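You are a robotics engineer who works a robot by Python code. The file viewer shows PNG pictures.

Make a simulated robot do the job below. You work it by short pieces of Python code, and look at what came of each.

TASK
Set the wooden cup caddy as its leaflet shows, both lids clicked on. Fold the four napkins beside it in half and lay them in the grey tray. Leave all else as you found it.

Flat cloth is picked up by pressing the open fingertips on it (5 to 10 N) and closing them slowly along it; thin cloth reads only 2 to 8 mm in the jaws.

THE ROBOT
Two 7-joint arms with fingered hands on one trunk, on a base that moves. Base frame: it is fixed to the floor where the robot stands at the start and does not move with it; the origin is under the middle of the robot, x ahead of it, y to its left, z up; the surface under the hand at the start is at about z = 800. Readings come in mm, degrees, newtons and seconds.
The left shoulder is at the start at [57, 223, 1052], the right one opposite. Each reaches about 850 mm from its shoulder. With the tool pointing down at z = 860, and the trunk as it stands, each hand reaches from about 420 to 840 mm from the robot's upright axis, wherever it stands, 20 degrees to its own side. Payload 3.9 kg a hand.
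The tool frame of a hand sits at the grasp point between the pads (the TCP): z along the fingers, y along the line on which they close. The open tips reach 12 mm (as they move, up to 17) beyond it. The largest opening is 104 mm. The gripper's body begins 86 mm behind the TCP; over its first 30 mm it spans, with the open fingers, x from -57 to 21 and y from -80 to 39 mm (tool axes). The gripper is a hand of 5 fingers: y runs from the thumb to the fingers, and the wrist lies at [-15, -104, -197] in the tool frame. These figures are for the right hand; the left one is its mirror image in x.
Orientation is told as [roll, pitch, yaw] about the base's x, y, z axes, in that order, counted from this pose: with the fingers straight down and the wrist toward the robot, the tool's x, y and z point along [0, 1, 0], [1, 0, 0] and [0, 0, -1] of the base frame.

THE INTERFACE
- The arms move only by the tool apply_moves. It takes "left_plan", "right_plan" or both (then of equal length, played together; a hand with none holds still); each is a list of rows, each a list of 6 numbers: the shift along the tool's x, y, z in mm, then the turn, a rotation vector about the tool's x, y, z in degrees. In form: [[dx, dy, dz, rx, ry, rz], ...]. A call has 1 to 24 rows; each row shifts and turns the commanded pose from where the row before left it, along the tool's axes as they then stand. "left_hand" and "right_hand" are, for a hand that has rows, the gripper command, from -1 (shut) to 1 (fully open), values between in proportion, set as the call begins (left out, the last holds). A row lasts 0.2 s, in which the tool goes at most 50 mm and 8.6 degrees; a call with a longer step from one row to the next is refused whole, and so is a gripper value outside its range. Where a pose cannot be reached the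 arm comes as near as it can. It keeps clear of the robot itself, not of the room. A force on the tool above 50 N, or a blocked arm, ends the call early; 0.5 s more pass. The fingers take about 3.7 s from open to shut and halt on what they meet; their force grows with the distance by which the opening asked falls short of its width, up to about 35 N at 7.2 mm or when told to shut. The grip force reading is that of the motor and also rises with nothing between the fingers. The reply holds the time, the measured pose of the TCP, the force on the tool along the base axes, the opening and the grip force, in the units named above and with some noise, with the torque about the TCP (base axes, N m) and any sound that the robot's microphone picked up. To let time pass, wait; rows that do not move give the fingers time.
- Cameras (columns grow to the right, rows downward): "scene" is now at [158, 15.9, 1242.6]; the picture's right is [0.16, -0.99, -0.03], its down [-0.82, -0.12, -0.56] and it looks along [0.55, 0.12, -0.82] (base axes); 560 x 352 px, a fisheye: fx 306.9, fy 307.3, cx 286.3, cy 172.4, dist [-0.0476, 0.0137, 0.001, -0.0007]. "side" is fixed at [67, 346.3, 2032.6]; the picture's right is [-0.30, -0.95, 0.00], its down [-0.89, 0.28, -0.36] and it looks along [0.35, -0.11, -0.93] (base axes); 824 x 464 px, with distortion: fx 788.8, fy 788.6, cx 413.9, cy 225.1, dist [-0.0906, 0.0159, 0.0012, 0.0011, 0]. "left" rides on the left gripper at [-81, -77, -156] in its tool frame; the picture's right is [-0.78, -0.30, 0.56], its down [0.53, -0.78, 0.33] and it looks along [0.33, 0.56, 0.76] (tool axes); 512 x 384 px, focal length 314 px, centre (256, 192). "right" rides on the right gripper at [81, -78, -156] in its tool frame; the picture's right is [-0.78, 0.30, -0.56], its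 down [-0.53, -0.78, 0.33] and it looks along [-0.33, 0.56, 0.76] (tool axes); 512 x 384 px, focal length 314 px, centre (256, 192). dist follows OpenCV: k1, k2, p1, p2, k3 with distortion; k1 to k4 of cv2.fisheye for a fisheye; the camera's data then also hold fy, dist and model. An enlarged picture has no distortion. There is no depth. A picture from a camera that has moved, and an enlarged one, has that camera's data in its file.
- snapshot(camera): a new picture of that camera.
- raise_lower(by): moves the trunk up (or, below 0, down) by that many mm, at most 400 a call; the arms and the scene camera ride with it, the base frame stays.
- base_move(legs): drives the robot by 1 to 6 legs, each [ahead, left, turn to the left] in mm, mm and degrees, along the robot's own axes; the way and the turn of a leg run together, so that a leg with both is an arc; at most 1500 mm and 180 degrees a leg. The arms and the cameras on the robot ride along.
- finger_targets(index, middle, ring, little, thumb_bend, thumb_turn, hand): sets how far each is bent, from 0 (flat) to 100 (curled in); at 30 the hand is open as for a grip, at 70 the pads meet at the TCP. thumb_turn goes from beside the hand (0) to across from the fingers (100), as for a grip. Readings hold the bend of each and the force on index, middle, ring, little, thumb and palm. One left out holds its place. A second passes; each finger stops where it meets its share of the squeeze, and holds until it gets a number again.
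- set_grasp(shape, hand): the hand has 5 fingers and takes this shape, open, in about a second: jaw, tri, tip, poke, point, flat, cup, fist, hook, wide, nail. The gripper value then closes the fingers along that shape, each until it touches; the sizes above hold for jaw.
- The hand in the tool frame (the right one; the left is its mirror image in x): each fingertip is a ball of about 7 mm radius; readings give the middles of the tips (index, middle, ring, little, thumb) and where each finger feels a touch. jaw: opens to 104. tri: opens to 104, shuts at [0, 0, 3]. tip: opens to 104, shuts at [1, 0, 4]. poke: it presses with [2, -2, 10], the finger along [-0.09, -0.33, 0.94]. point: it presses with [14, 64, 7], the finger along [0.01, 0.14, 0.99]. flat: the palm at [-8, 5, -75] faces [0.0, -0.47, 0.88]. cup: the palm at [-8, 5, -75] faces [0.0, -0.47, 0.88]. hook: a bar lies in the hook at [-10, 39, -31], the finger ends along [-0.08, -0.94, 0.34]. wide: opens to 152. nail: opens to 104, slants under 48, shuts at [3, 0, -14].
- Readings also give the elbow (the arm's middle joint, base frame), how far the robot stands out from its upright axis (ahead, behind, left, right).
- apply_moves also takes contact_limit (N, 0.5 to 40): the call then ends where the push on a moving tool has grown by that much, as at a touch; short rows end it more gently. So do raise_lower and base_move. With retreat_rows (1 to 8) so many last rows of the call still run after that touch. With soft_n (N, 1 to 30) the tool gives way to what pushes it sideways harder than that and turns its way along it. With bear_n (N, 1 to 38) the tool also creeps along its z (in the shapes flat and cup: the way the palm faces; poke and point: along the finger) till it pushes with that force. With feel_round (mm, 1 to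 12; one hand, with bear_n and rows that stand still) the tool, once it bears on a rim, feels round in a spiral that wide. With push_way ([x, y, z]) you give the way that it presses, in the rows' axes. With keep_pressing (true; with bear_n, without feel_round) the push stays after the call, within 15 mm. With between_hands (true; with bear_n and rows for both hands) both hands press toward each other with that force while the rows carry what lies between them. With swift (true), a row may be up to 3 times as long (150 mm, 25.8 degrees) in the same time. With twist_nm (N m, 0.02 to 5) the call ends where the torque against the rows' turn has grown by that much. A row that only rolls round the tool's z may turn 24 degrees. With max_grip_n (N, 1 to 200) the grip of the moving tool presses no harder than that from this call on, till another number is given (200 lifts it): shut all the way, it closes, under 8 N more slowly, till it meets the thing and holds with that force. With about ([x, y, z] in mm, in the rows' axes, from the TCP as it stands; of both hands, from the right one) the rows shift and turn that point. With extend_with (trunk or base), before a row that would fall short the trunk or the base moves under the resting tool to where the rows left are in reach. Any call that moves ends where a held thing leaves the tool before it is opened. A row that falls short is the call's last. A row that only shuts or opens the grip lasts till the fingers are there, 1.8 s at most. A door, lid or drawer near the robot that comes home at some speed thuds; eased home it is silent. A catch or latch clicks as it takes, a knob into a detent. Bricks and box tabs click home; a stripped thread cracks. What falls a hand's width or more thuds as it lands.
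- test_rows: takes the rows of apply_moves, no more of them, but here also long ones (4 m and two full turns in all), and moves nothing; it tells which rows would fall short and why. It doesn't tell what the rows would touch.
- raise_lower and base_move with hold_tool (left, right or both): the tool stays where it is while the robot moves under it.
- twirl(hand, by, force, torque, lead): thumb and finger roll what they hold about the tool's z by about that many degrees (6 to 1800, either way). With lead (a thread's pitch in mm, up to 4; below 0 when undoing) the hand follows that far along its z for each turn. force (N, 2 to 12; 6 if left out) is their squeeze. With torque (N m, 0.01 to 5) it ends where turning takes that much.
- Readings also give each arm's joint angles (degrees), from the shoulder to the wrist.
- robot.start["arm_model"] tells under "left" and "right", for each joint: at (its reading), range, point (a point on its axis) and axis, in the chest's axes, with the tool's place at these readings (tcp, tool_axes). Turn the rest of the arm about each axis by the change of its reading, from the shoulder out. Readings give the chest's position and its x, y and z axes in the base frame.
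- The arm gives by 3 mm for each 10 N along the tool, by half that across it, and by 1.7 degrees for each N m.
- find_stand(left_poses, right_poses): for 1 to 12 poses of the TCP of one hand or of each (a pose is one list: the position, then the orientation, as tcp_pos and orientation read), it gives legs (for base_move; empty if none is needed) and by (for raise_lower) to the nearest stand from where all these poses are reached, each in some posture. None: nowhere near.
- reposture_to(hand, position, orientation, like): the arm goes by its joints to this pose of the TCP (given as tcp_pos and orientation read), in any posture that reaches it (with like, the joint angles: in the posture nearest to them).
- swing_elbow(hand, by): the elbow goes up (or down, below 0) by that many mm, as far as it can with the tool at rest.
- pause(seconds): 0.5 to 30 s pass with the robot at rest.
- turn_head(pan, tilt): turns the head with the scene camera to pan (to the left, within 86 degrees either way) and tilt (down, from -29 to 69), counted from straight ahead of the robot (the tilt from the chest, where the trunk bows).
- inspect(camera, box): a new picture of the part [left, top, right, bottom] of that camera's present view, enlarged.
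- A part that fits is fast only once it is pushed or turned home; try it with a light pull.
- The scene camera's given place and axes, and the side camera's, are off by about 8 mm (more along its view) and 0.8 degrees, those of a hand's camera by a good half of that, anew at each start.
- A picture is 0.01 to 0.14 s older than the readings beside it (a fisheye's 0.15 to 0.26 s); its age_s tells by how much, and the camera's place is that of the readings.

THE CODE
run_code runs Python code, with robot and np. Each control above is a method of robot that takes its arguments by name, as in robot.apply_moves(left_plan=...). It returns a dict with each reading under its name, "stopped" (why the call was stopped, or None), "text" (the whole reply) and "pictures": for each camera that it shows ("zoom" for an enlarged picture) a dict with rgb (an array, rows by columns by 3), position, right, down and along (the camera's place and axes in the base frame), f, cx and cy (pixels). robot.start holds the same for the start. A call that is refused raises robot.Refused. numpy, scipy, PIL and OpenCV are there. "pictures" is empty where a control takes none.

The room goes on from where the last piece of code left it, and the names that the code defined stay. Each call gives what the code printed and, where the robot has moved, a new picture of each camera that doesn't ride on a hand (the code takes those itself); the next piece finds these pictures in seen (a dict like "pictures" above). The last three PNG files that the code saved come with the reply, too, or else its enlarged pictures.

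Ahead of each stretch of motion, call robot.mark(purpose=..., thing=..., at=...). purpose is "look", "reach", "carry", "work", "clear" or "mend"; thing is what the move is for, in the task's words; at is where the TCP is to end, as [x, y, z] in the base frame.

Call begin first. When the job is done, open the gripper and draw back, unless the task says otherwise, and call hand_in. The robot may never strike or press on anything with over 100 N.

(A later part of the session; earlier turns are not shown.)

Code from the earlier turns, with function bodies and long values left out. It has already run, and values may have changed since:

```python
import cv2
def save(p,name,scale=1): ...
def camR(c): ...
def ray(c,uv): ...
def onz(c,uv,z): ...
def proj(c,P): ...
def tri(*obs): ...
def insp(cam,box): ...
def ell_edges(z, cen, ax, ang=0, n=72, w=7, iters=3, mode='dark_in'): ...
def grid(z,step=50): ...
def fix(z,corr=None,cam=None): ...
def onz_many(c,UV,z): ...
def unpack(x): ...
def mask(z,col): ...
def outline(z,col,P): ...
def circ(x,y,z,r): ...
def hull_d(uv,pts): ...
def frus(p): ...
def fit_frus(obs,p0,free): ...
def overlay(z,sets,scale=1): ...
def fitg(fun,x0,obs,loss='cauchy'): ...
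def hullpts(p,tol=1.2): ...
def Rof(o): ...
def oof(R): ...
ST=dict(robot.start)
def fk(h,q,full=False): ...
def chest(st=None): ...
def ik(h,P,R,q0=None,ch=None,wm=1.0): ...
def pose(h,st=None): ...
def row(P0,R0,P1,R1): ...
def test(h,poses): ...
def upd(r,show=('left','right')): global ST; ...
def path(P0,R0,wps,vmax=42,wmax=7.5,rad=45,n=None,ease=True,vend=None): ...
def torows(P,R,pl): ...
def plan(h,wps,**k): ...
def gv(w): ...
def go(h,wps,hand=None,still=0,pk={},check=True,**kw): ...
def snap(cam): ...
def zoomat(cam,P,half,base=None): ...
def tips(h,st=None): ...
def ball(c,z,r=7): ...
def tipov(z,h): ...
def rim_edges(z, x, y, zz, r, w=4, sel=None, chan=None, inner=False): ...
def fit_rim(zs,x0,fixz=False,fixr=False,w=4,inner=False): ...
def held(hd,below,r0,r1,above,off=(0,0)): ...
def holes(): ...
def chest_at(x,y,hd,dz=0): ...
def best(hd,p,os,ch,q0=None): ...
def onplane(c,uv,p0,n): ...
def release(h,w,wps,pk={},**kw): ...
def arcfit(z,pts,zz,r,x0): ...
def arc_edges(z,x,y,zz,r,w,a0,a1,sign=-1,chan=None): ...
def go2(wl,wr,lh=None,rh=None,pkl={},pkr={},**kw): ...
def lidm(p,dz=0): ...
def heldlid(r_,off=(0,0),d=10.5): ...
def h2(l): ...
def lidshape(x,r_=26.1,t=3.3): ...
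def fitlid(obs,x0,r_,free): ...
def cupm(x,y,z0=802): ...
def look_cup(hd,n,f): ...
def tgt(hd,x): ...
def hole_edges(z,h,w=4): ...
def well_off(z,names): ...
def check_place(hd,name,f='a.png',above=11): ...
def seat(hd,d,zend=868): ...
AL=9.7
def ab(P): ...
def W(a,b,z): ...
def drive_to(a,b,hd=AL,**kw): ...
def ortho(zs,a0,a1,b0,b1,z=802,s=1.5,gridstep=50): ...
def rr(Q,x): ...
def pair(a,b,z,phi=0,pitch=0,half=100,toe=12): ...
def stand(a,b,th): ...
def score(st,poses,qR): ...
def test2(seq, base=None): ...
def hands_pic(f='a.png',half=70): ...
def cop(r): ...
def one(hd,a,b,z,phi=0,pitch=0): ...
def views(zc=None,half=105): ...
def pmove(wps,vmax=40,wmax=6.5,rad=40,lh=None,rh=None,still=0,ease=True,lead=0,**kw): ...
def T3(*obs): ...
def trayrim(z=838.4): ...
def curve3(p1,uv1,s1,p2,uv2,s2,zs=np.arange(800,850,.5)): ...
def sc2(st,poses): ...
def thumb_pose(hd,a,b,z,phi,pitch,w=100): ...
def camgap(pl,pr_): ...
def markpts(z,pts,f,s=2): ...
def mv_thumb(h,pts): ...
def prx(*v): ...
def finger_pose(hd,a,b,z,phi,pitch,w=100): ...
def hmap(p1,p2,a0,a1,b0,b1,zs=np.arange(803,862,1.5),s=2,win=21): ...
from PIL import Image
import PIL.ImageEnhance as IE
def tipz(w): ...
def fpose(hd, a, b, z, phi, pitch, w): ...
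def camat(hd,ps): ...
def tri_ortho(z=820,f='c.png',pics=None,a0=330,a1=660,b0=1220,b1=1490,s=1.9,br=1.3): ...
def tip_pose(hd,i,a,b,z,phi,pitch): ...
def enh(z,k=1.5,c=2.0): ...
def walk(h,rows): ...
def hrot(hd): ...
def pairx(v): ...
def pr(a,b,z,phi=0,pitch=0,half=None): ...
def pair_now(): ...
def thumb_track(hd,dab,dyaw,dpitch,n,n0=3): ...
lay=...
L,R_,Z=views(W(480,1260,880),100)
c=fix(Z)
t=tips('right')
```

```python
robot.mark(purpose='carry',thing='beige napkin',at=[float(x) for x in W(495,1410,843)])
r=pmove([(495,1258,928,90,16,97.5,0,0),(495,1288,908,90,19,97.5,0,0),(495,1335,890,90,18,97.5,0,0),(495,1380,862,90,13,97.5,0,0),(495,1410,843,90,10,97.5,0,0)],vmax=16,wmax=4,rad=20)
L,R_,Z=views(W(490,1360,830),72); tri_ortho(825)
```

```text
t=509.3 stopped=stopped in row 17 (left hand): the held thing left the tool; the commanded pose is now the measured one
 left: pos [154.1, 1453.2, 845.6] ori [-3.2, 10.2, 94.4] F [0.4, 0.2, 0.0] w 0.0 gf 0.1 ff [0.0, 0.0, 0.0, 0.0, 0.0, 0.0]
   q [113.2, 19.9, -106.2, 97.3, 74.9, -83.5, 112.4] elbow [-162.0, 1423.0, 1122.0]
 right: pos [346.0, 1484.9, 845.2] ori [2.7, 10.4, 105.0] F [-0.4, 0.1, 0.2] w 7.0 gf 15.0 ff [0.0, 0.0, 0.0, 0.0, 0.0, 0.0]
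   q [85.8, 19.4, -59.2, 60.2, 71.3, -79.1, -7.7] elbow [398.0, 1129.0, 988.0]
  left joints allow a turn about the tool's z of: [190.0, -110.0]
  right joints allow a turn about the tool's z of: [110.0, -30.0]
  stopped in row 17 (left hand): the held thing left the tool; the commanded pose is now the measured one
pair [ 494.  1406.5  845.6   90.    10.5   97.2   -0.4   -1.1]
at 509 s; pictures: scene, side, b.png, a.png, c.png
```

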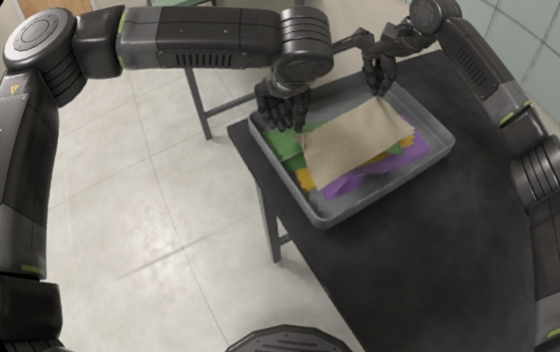

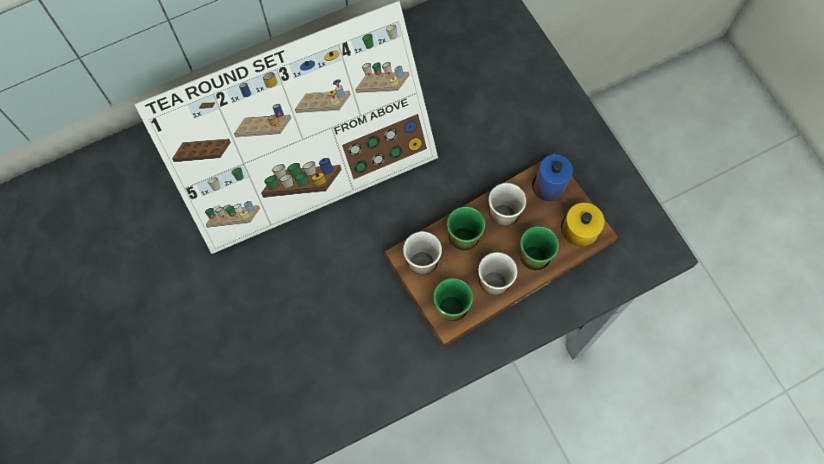

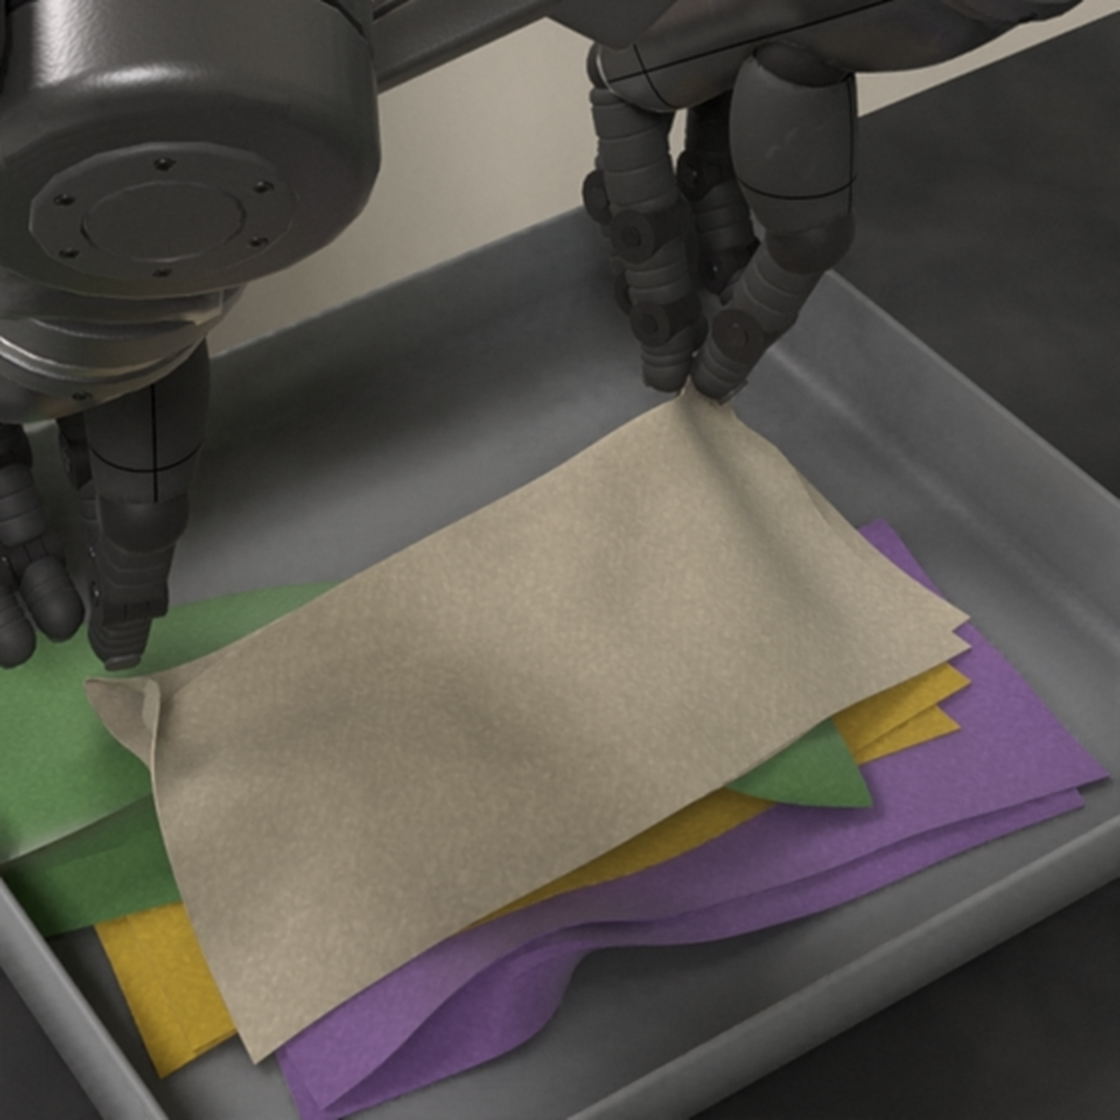

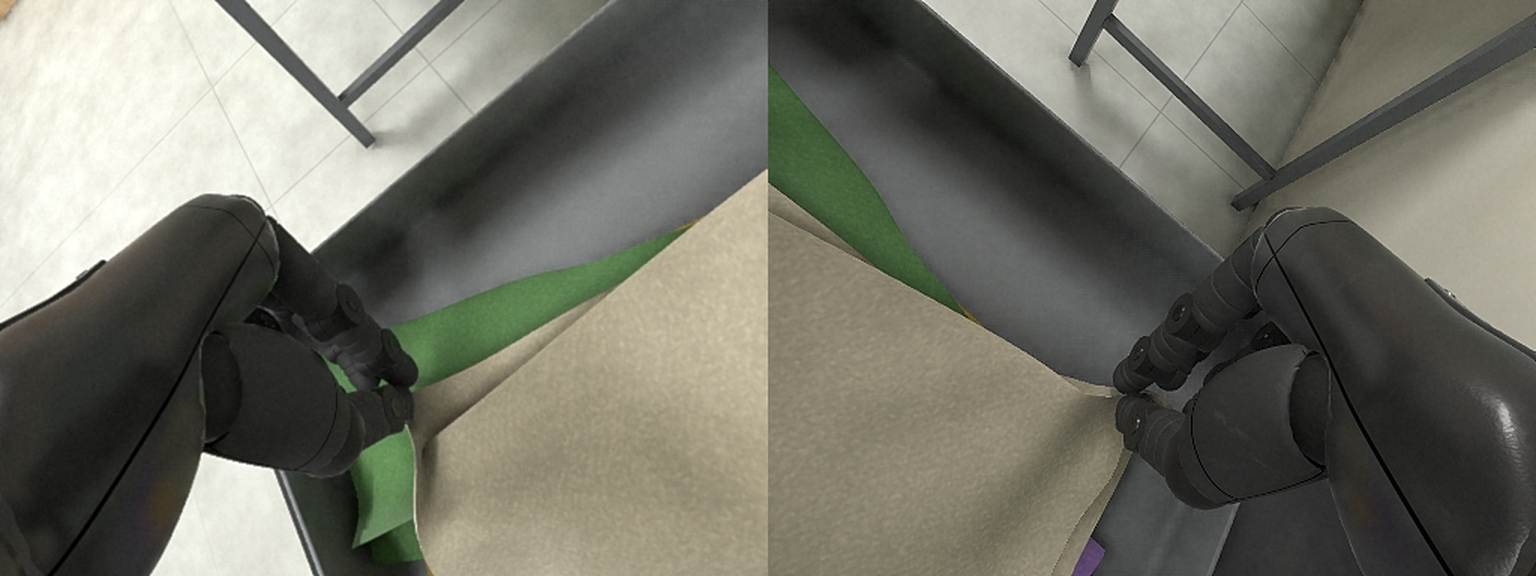

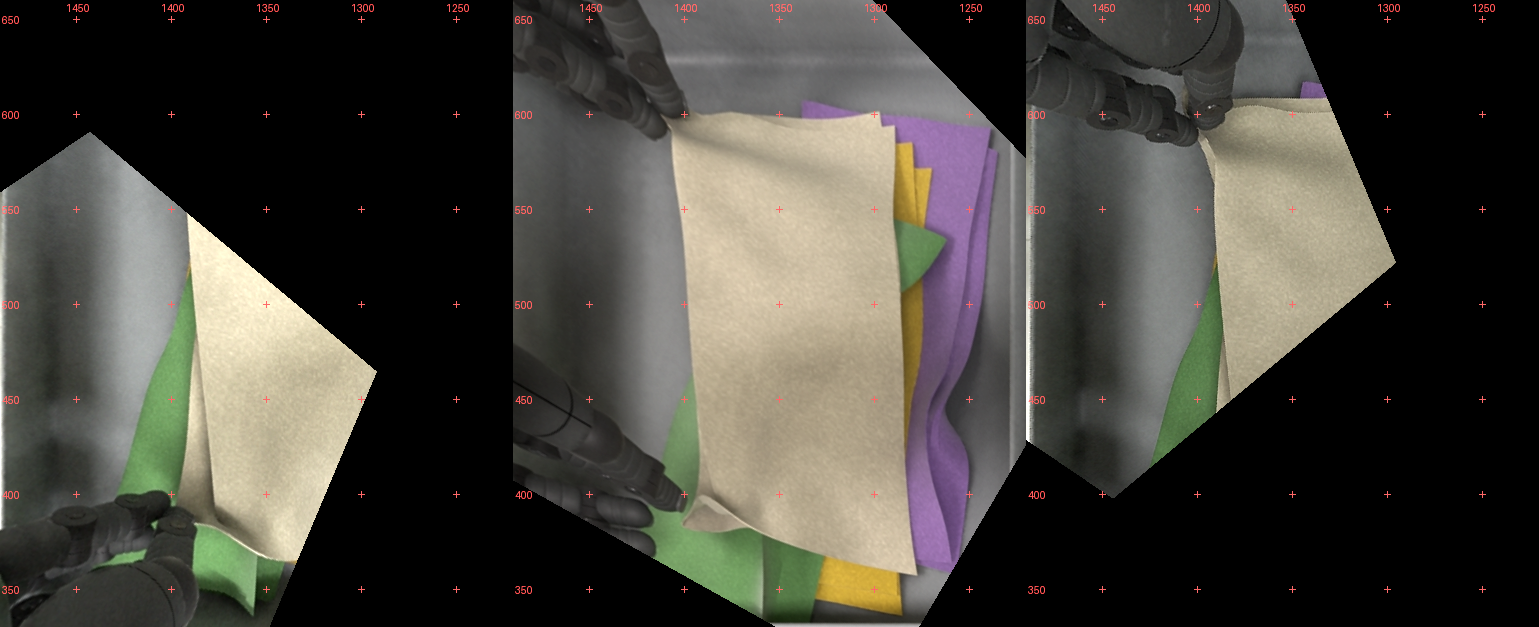

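```python
robot.mark(purpose='clear',thing='beige napkin',at=[float(x) for x in W(595,1424,835)])
P0,R0=pose('right')
ps=[(W(592,1406+ 2.2*i,845-min(i,3)*4),R0) for i in range(1,10)]
rows=torows(P0,R0,ps); print(robot.test_rows(right_plan=rows)['text'][:60])
r=upd(robot.apply_moves(right_plan=rows,right_hand=gv(45)),('right',))
Pl,Rl=pose('left'); Pr,Rr=pose('right')
robot.mark(purpose='clear',thing='beige napkin',at=[float(x) for x in W(595,1400,930)])
r=go2([(Pl+[0,0,40],Rl),(W(385,1345,945),Rl)],[(Pr+[0,0,45],Rr),(W(610,1350,945),Rr)],lh=gv(80),rh=gv(80),pkl=dict(vmax=25,rad=20),pkr=dict(vmax=25,rad=20))
L,R_,Z=views(W(490,1340,830),72); tri_ortho(820)
```

```text
every row is in reach
right fingertips at the last pose, as 
t=511.7 stopped=None
 right: pos [343.5, 1504.9, 833.6] ori [2.7, 10.2, 105.0] F [-0.8, -3.2, 1.3] w 43.2 gf 0.1 ff [0.0, 3.6, 0.0, 0.1, 0.0, 0.0]
   q [86.4, 15.1, -59.4, 52.4, 70.6, -76.7, -11.1] elbow [380.0, 1146.0, 990.0]
  right_touch: [None, [-12.5, 53.1, -17.2], None, None, None]
  right joints allow a turn about the tool's z of: [100.0, -20.0]
t=514.3 stopped=None
 left: pos [153.2, 1391.2, 944.8] ori [-3.1, 10.1, 94.4] F [0.3, -0.2, -0.1] w 80.4 gf 0.1 ff [0.1, 0.1, 0.1, 0.0, 0.0, 0.0]
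   q [123.2, 18.1, -97.8, 103.0, 86.3, -94.0, 116.2] elbow [-159.0, 1405.0, 1177.0]
 right: pos [374.3, 1433.9, 944.3] ori [2.7, 10.3, 105.0] F [-0.4, 0.5, 0.0] w 82.1 gf 0.1 ff [0.0, 0.0, 0.0, 0.0, 0.1, 0.0]
   q [92.6, 27.3, -55.1, 69.4, 76.7, -90.5, -4.8] elbow [431.0, 1100.0, 1027.0]
  left joints allow a turn about the tool's z of: [240.0, -100.0]
  right joints allow a turn about the tool's z of: [130.0, -50.0]
at 514 s; pictures: scene, side, b.png, a.png, c.png
```

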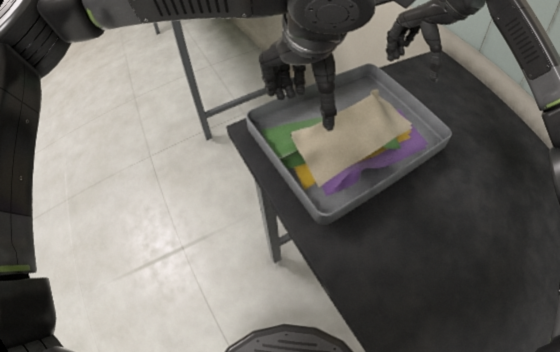

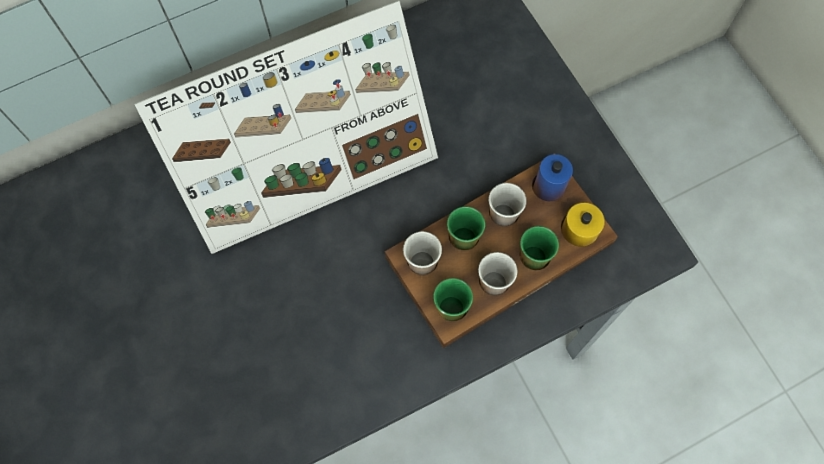

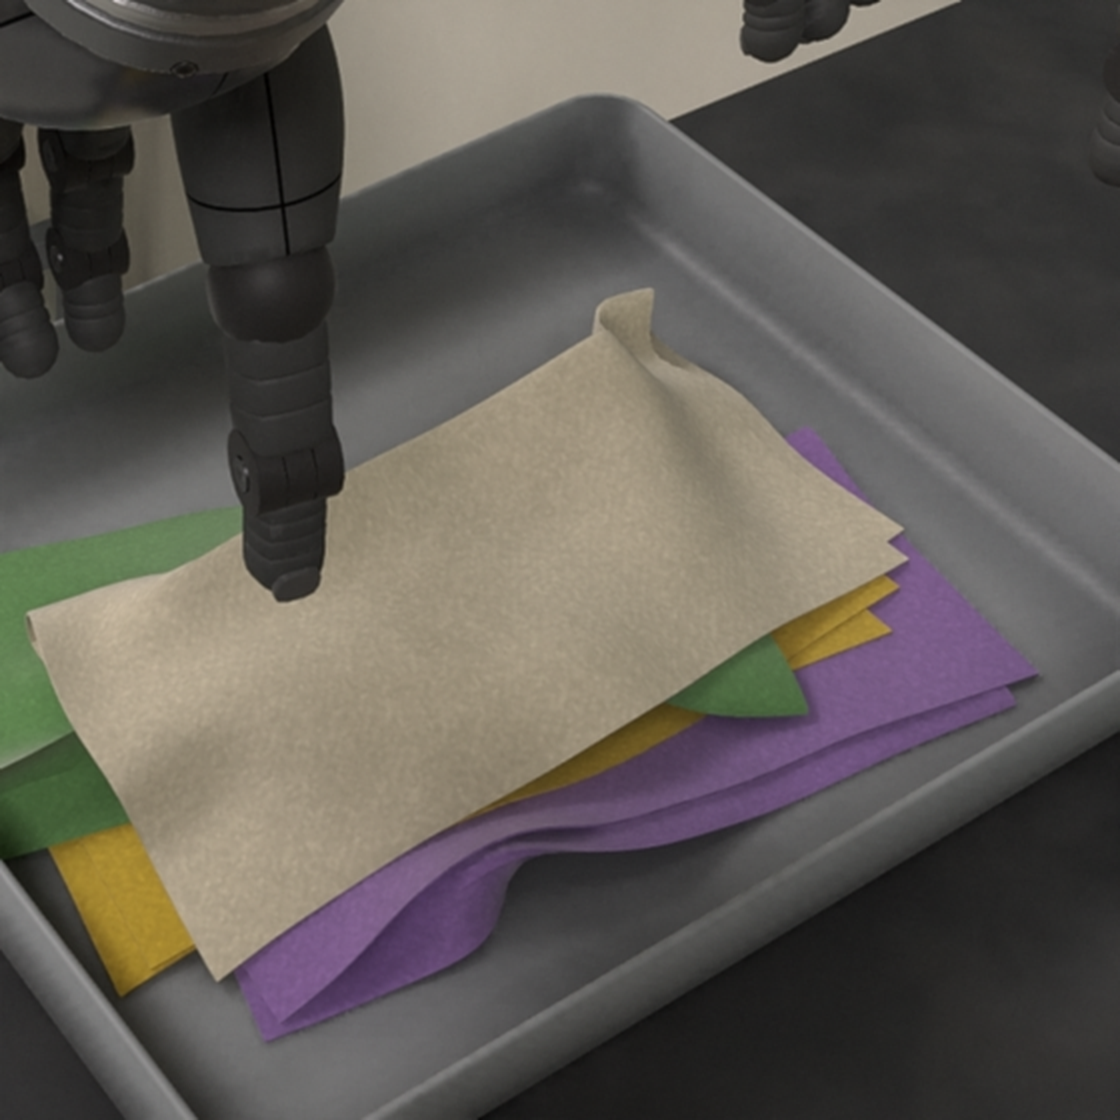

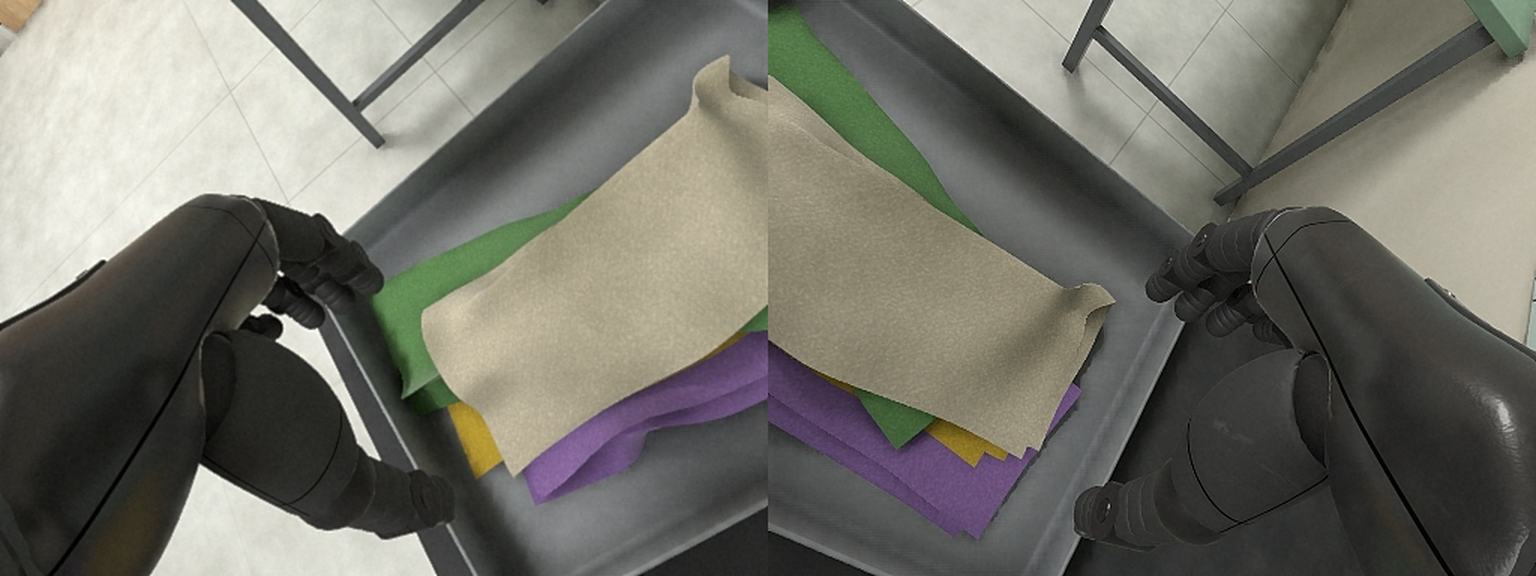

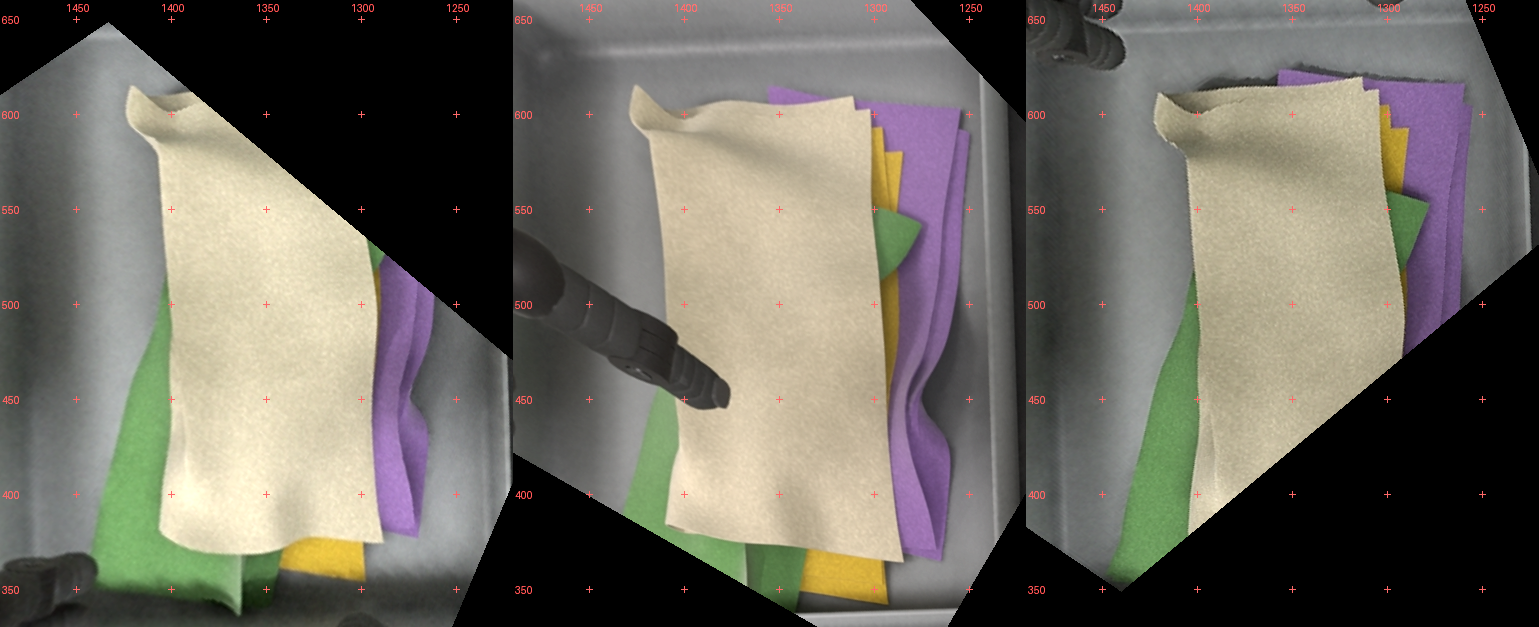

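```python
s=snap('scene'); A=zoomat('scene',W(378,1345,820),30,s)
IE.Contrast(IE.Brightness(Image.fromarray(A['rgb']).resize((1120,1120),Image.LANCZOS)).enhance(1.4)).enhance(1.3).save('b.png')
zl=insp('left',[260,190,460,340]); IE.Contrast(Image.fromarray(zl['rgb']).resize((1024,768),Image.LANCZOS)).enhance(1.3).save('a.png')
zr=insp('right',[40,170,260,335]); IE.Contrast(IE.Brightness(Image.fromarray(zr['rgb']).resize((1024,768),Image.LANCZOS)).enhance(1.3)).enhance(1.3).save('c.png')
print(T3((Z,(219,981),2),(L,(515,477),1.5)),T3((Z,(28,612),2),(L,(422,313),1.5)),T3((Z,(908,559),2),(R_,(1021-768,459),1.5)),T3((Z,(904,529),2),(R_,(1036-768,452),1.5)),T3((Z,(653,289),2),(R_,(1115-768,302),1.5),(L,(727,55),1.5)))
```

```text
(array([ 371., 1289.,  806.]), array([1.8, 1.8])) (array([ 381., 1402.,  828.]), array([0.9, 0.9])) (array([ 615., 1307.,  808.]), array([2.1, 2.1])) (array([ 620., 1314.,  810.]), array([2.3, 2.3])) (array([ 610., 1418.,  827.]), array([1.8, 1.1, 1. ]))
at 514 s; pictures: b.png, a.png, c.png
```

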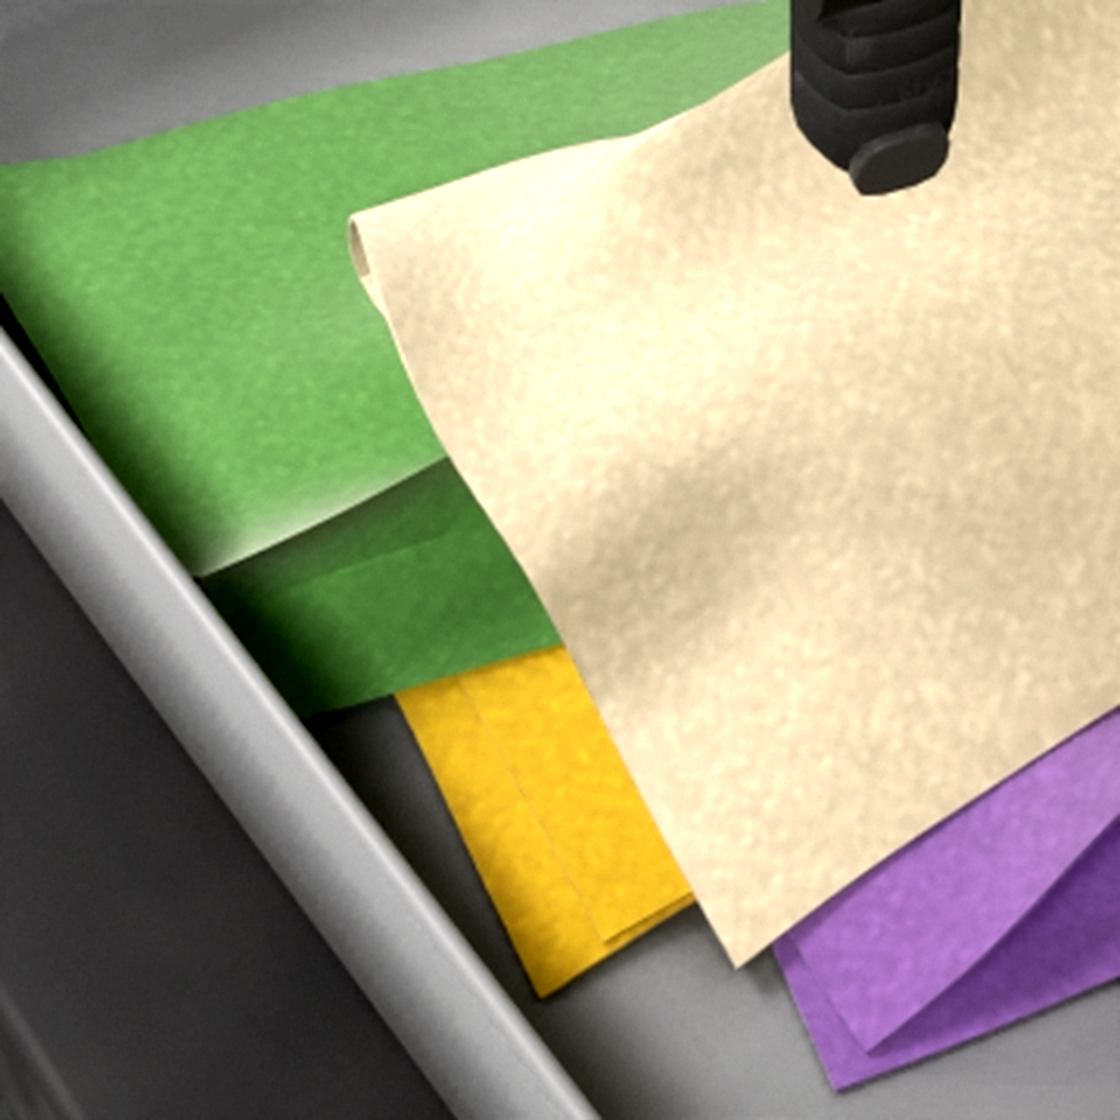

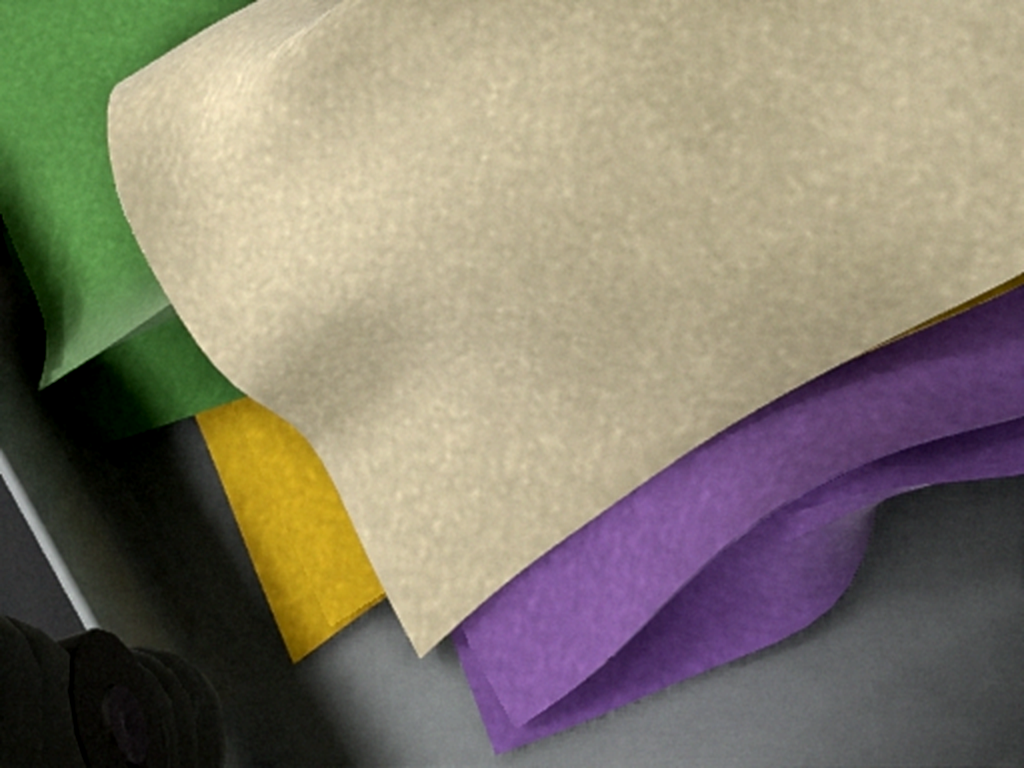

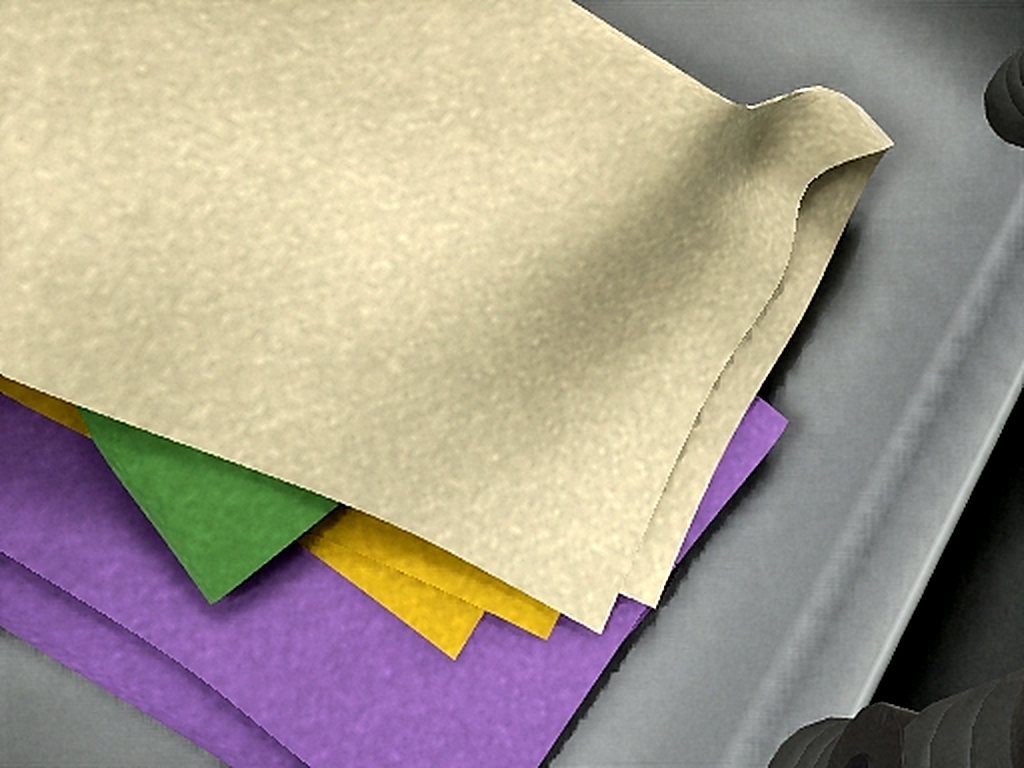

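```python
A2=zoomat('scene',W(400,1325,818),26,s); zl=insp('left',[280,190,440,325])
def hmap2(p1,p2,a0,a1,b0,b1,zs=np.arange(800,850,0.75),s=4,win=41,s1=1.5,s2=6):
    sc=[]
    for z in zs:
        A=ortho([p1],a0,a1,b0,b1,z=z,s=s)[1].astype(np.float32).mean(-1); B=ortho([p2],a0,a1,b0,b1,z=z,s=s)[1].astype(np.float32).mean(-1)
        hp=lambda I: cv2.GaussianBlur(I,(0,0),s1)-cv2.GaussianBlur(I,(0,0),s2)
        ok=(A>0)&(B>0); A,B=np.clip(hp(A),-2.5,2.5),np.clip(hp(B),-2.5,2.5); bl=lambda I: cv2.blur(I,(win,win))
        sc.append(bl(A*B*ok)/np.sqrt(bl(A*A)*bl(B*B)+1e-6))
    return np.array(sc),zs
# search a small offset across the baseline, as the two cameras are a little off
best=None
for db in np.arange(-4,4.1,1):
    q=dict(zl); q['position']=np.array(zl['position'])+W(-0.6*db,0.8*db,0)
    sc,zs=hmap2(A2,q,375,435,1295,1365,zs=np.arange(800,845,1.0),s=3,win=31,s1=1.2,s2=4.5)
    m=sc.max(0).mean(); print(db,round(float(m),3),end='; ')
    if best is None or m>best[0]: best=(m,q)
sc,zs=hmap2(A2,best[1],360,460,1280,1400,s=3,win=31,s1=1.2,s2=4.5); H=zs[sc.argmax(0)]; Q=sc.max(0)
print(); print('   ',[b for b in range(1390,1285,-8)])
for a in range(452,368,-8):
    i=int((460-a)*3); print(a,[ (int(H[i,int((1400-b)*3)]) if Q[i,int((1400-b)*3)]>0.4 else 0) for b in range(1390,1285,-8)])
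```

```text
-4.0 0.258; -3.0 0.259; -2.0 0.262; -1.0 0.256; 0.0 0.264; 1.0 0.253; 2.0 0.284; 3.0 0.651; 4.0 0.301; 
    [1390, 1382, 1374, 1366, 1358, 1350, 1342, 1334, 1326, 1318, 1310, 1302, 1294, 1286]
452 [0, 0, 0, 0, 833, 834, 834, 833, 832, 826, 0, 815, 812, 813]
444 [0, 0, 0, 0, 833, 834, 834, 833, 830, 825, 0, 814, 812, 807]
436 [0, 0, 0, 833, 834, 835, 835, 833, 830, 824, 818, 813, 811, 820]
428 [0, 839, 836, 834, 835, 835, 834, 831, 827, 0, 816, 812, 811, 819]
420 [0, 839, 838, 834, 834, 835, 834, 830, 0, 818, 815, 811, 810, 818]
412 [839, 839, 835, 833, 834, 834, 0, 828, 820, 818, 812, 810, 809, 0]
404 [0, 836, 833, 833, 833, 833, 830, 0, 0, 813, 811, 809, 809, 809]
396 [832, 833, 832, 831, 832, 833, 830, 818, 814, 812, 809, 809, 808, 808]
388 [833, 832, 831, 830, 831, 831, 821, 815, 812, 810, 809, 808, 807, 806]
380 [834, 833, 831, 831, 830, 830, 827, 0, 810, 809, 809, 808, 807, 806]
372 [833, 834, 833, 831, 830, 828, 0, 0, 809, 808, 808, 808, 807, 804]
at 514 s; pictures: 1210_zoom.png, 1211_zoom.png
```

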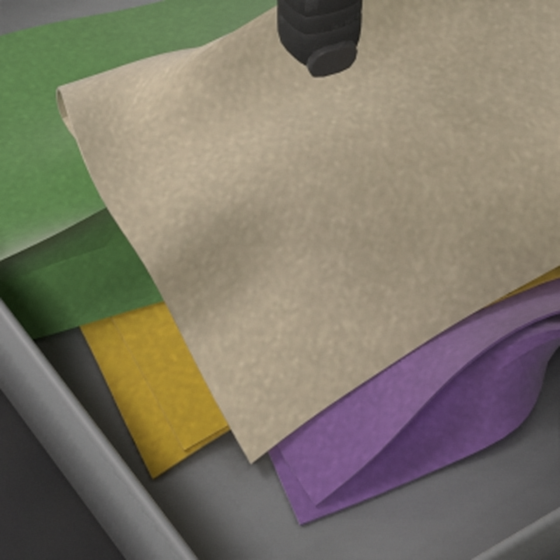

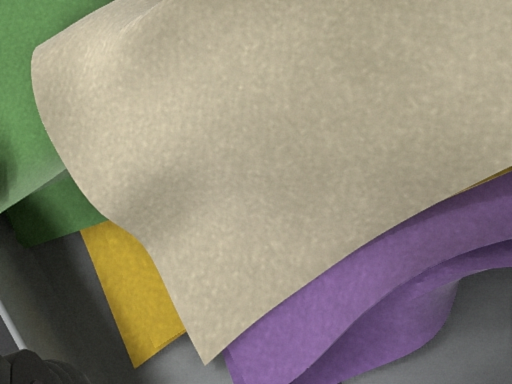

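```python
tgt=[W(378,1345,815),W(378,1300,808),W(380,1400,825)]
for ph,pi,P in [(10,-45,(355,1420,895)),(20,-45,(345,1440,895)),(0,-45,(350,1420,890)),(25,-40,(335,1450,890))]:
    ps=one('left',*P,ph,pi); c=camat('left',ps); d=c['position']-tgt[0]
    t=np.array(ST['left_fingertips'])@ps[1].T+ps[0]
    print(ph,pi,np.r_[ab(c['position']),c['position'][2]].round(),'elev',np.degrees(np.arctan2(d[2],np.hypot(*d[:2]))).round(),proj(c,tgt).round().tolist(),'thumb',np.r_[ab(t[4]),t[4,2]].round(),test('left',[ps])[:22])
```

```text
10 -45 [ 200. 1318.  945.] elev 36.0 [[445.0, 268.0], [535.0, 241.0], [356.0, 291.0]] thumb [ 323. 1419.  859.] every row is in reach

20 -45 [ 210. 1312.  945.] elev 37.0 [[493.0, 256.0], [609.0, 233.0], [389.0, 273.0]] thumb [ 313. 1433.  859.] every row is in reach

0 -45 [ 180. 1346.  940.] elev 32.0 [[424.0, 251.0], [497.0, 219.0], [344.0, 282.0]] thumb [ 318. 1424.  854.] every row is in reach

25 -40 [ 217. 1313.  955.] elev 40.0 [[508.0, 234.0], [634.0, 214.0], [400.0, 248.0]] thumb [ 301. 1439.  857.] every row is in reach
at 514 s; pictures: scene, side
```

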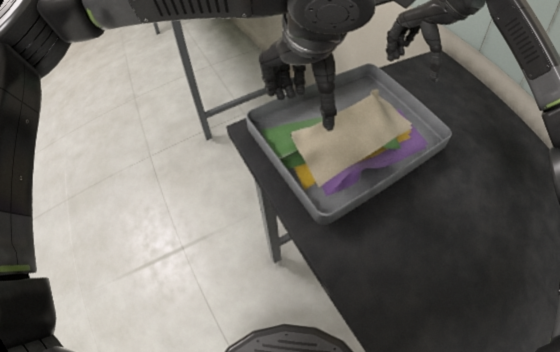

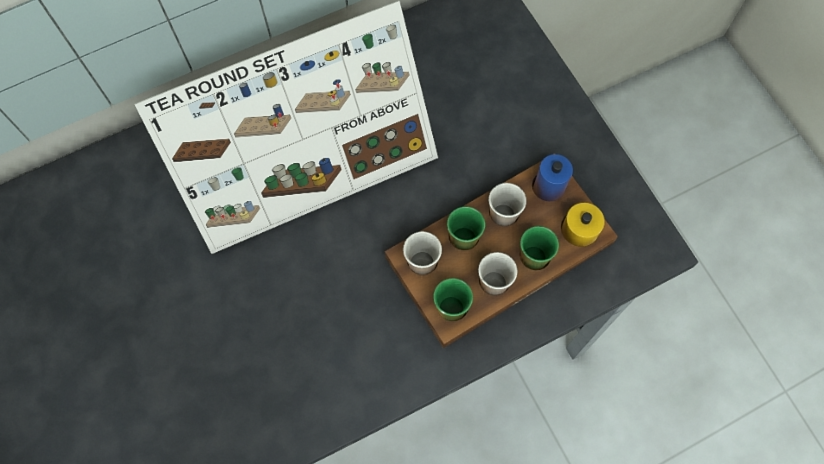

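```python
ps=one('left',340,1412,895,0,-42)
robot.mark(purpose='look',thing='beige napkin',at=[float(x) for x in ps[0]])
r=go('left',[ps],pk=dict(vmax=30))
L=snap('left'); zl=zoomat('left',W(378,1345,818),70,L)
Image.fromarray(L['rgb']).resize((1024,768),Image.LANCZOS).save('a.png')
IE.Brightness(Image.fromarray(zl['rgb']).resize((1280,960),Image.LANCZOS)).enhance(1.4).save('b.png')
```

```text
t=518.5 stopped=None
 left: pos [97.2, 1448.2, 894.6] ori [4.4, -41.8, 3.3] F [0.2, -0.1, -0.4] w 80.4 gf 0.1 ff [0.0, 0.0, 0.1, 0.0, 0.0, 0.0]
   q [93.9, 65.0, -99.0, 119.6, 0.0, -0.3, 77.5] elbow [-405.0, 1381.0, 1035.0]
  left joints allow a turn about the tool's z of: [280.0, -150.0]
at 518 s; pictures: scene, side, a.png, b.png
```

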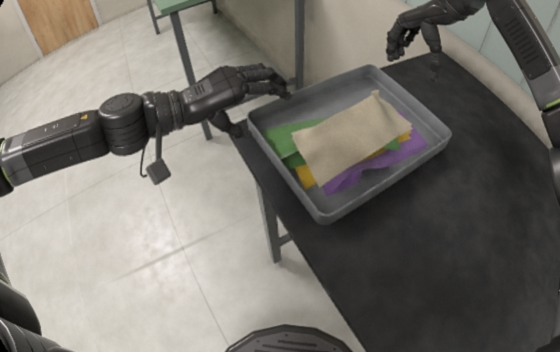

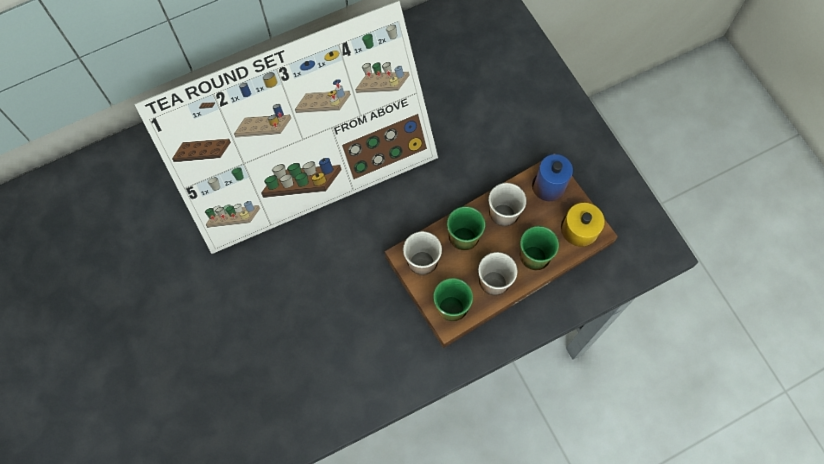

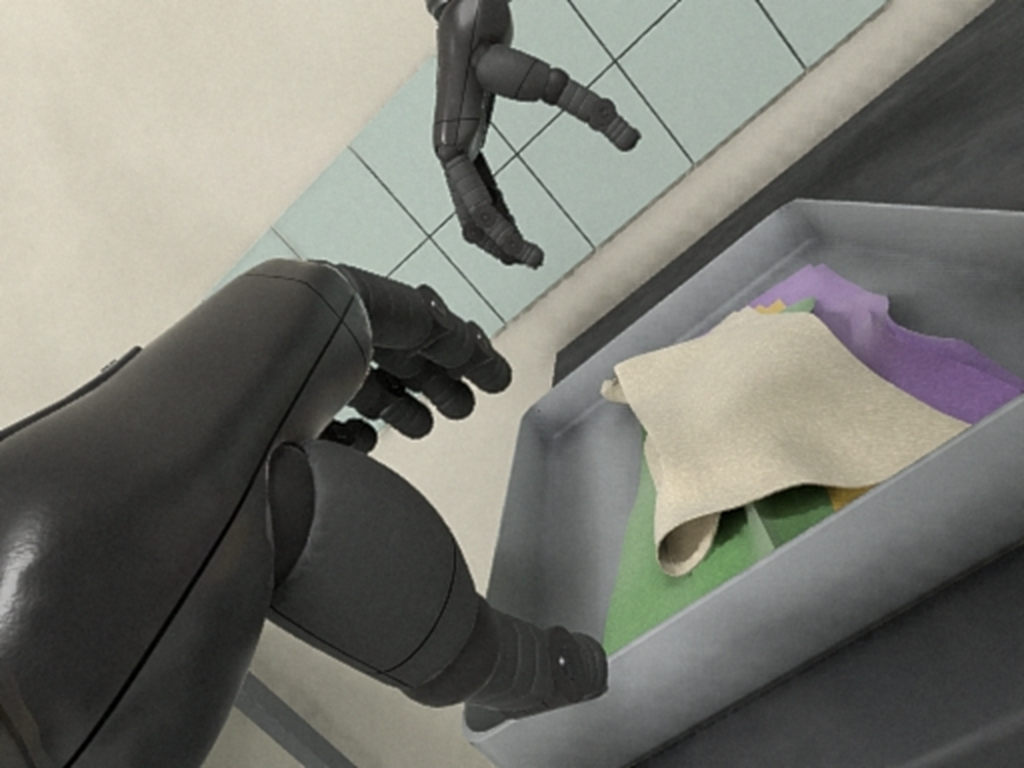

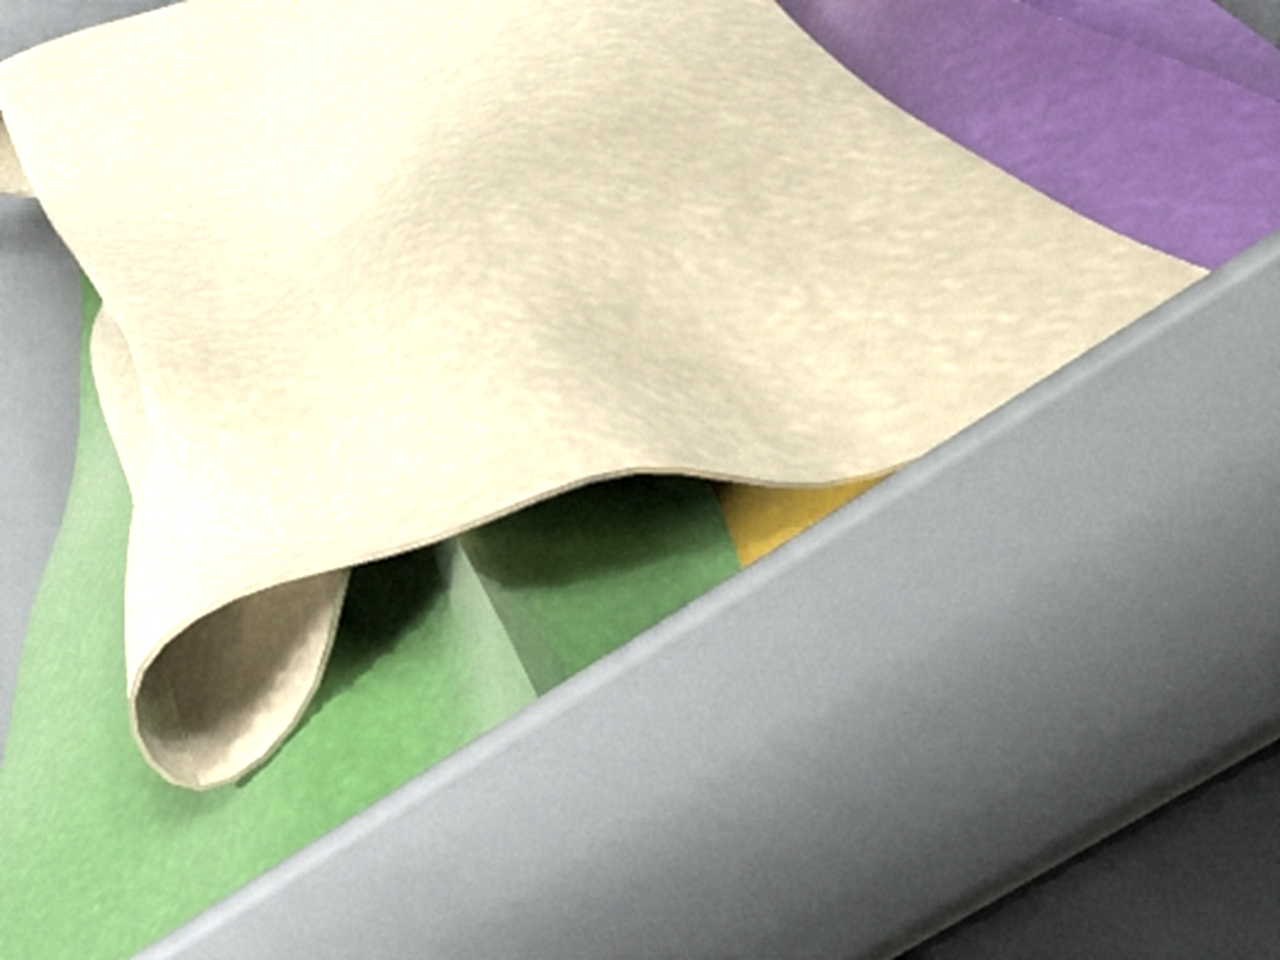

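```python
c=fix(zl)
for nm,uv in [('loop bottom',(205,787)),('b1',(260,768)),('b2',(310,705)),('b3',(335,635)),('b4',(348,570)),('top edge 1',(235,598)),('top edge 2',(460,535)),('top edge 3',(640,470)),('top edge 4',(800,487)),('fin',(540,695)),('fin2',(462,540)),('gfold',(742,565)),('gfold2',(712,485))]:
    print(nm,[(z,ab(onz(c,np.array(uv)/2.5,z)).round().astype(int).tolist()) for z in (810,815,820,825,830)])
z2=zoomat('left',W(390,1360,820),32,L); im=np.array(z2['rgb']).astype(float)/255
Image.fromarray((im**0.5*255).astype(np.uint8)).resize((1280,960),Image.LANCZOS).save('b.png')
```

```text
loop bottom [(810, [386, 1405]), (815, [378, 1402]), (820, [371, 1400]), (825, [363, 1397]), (830, [356, 1395])]
b1 [(810, [384, 1397]), (815, [376, 1395]), (820, [368, 1393]), (825, [361, 1391]), (830, [353, 1389])]
b2 [(810, [389, 1390]), (815, [381, 1388]), (820, [373, 1386]), (825, [366, 1384]), (830, [358, 1382])]
b3 [(810, [398, 1384]), (815, [390, 1382]), (820, [382, 1381]), (825, [374, 1379]), (830, [366, 1377])]
b4 [(810, [408, 1380]), (815, [400, 1378]), (820, [391, 1377]), (825, [383, 1375]), (830, [375, 1374])]
top edge 1 [(810, [417, 1395]), (815, [408, 1392]), (820, [400, 1390]), (825, [391, 1388]), (830, [382, 1386])]
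top edge 2 [(810, [401, 1366]), (815, [393, 1365]), (820, [385, 1364]), (825, [377, 1363]), (830, [369, 1362])]
top edge 3 [(810, [393, 1345]), (815, [385, 1345]), (820, [377, 1344]), (825, [369, 1344]), (830, [362, 1344])]
top edge 4 [(810, [376, 1333]), (815, [368, 1334]), (820, [361, 1334]), (825, [354, 1334]), (830, [347, 1334])]
fin [(810, [369, 1366]), (815, [362, 1365]), (820, [355, 1364]), (825, [348, 1363]), (830, [341, 1362])]
fin2 [(810, [400, 1366]), (815, [392, 1365]), (820, [384, 1364]), (825, [376, 1363]), (830, [368, 1362])]
gfold [(810, [370, 1342]), (815, [363, 1342]), (820, [356, 1342]), (825, [349, 1342]), (830, [342, 1342])]
gfold2 [(810, [384, 1340]), (815, [376, 1340]), (820, [369, 1340]), (825, [361, 1340]), (830, [354, 1340])]
at 518 s; pictures: b.png
```

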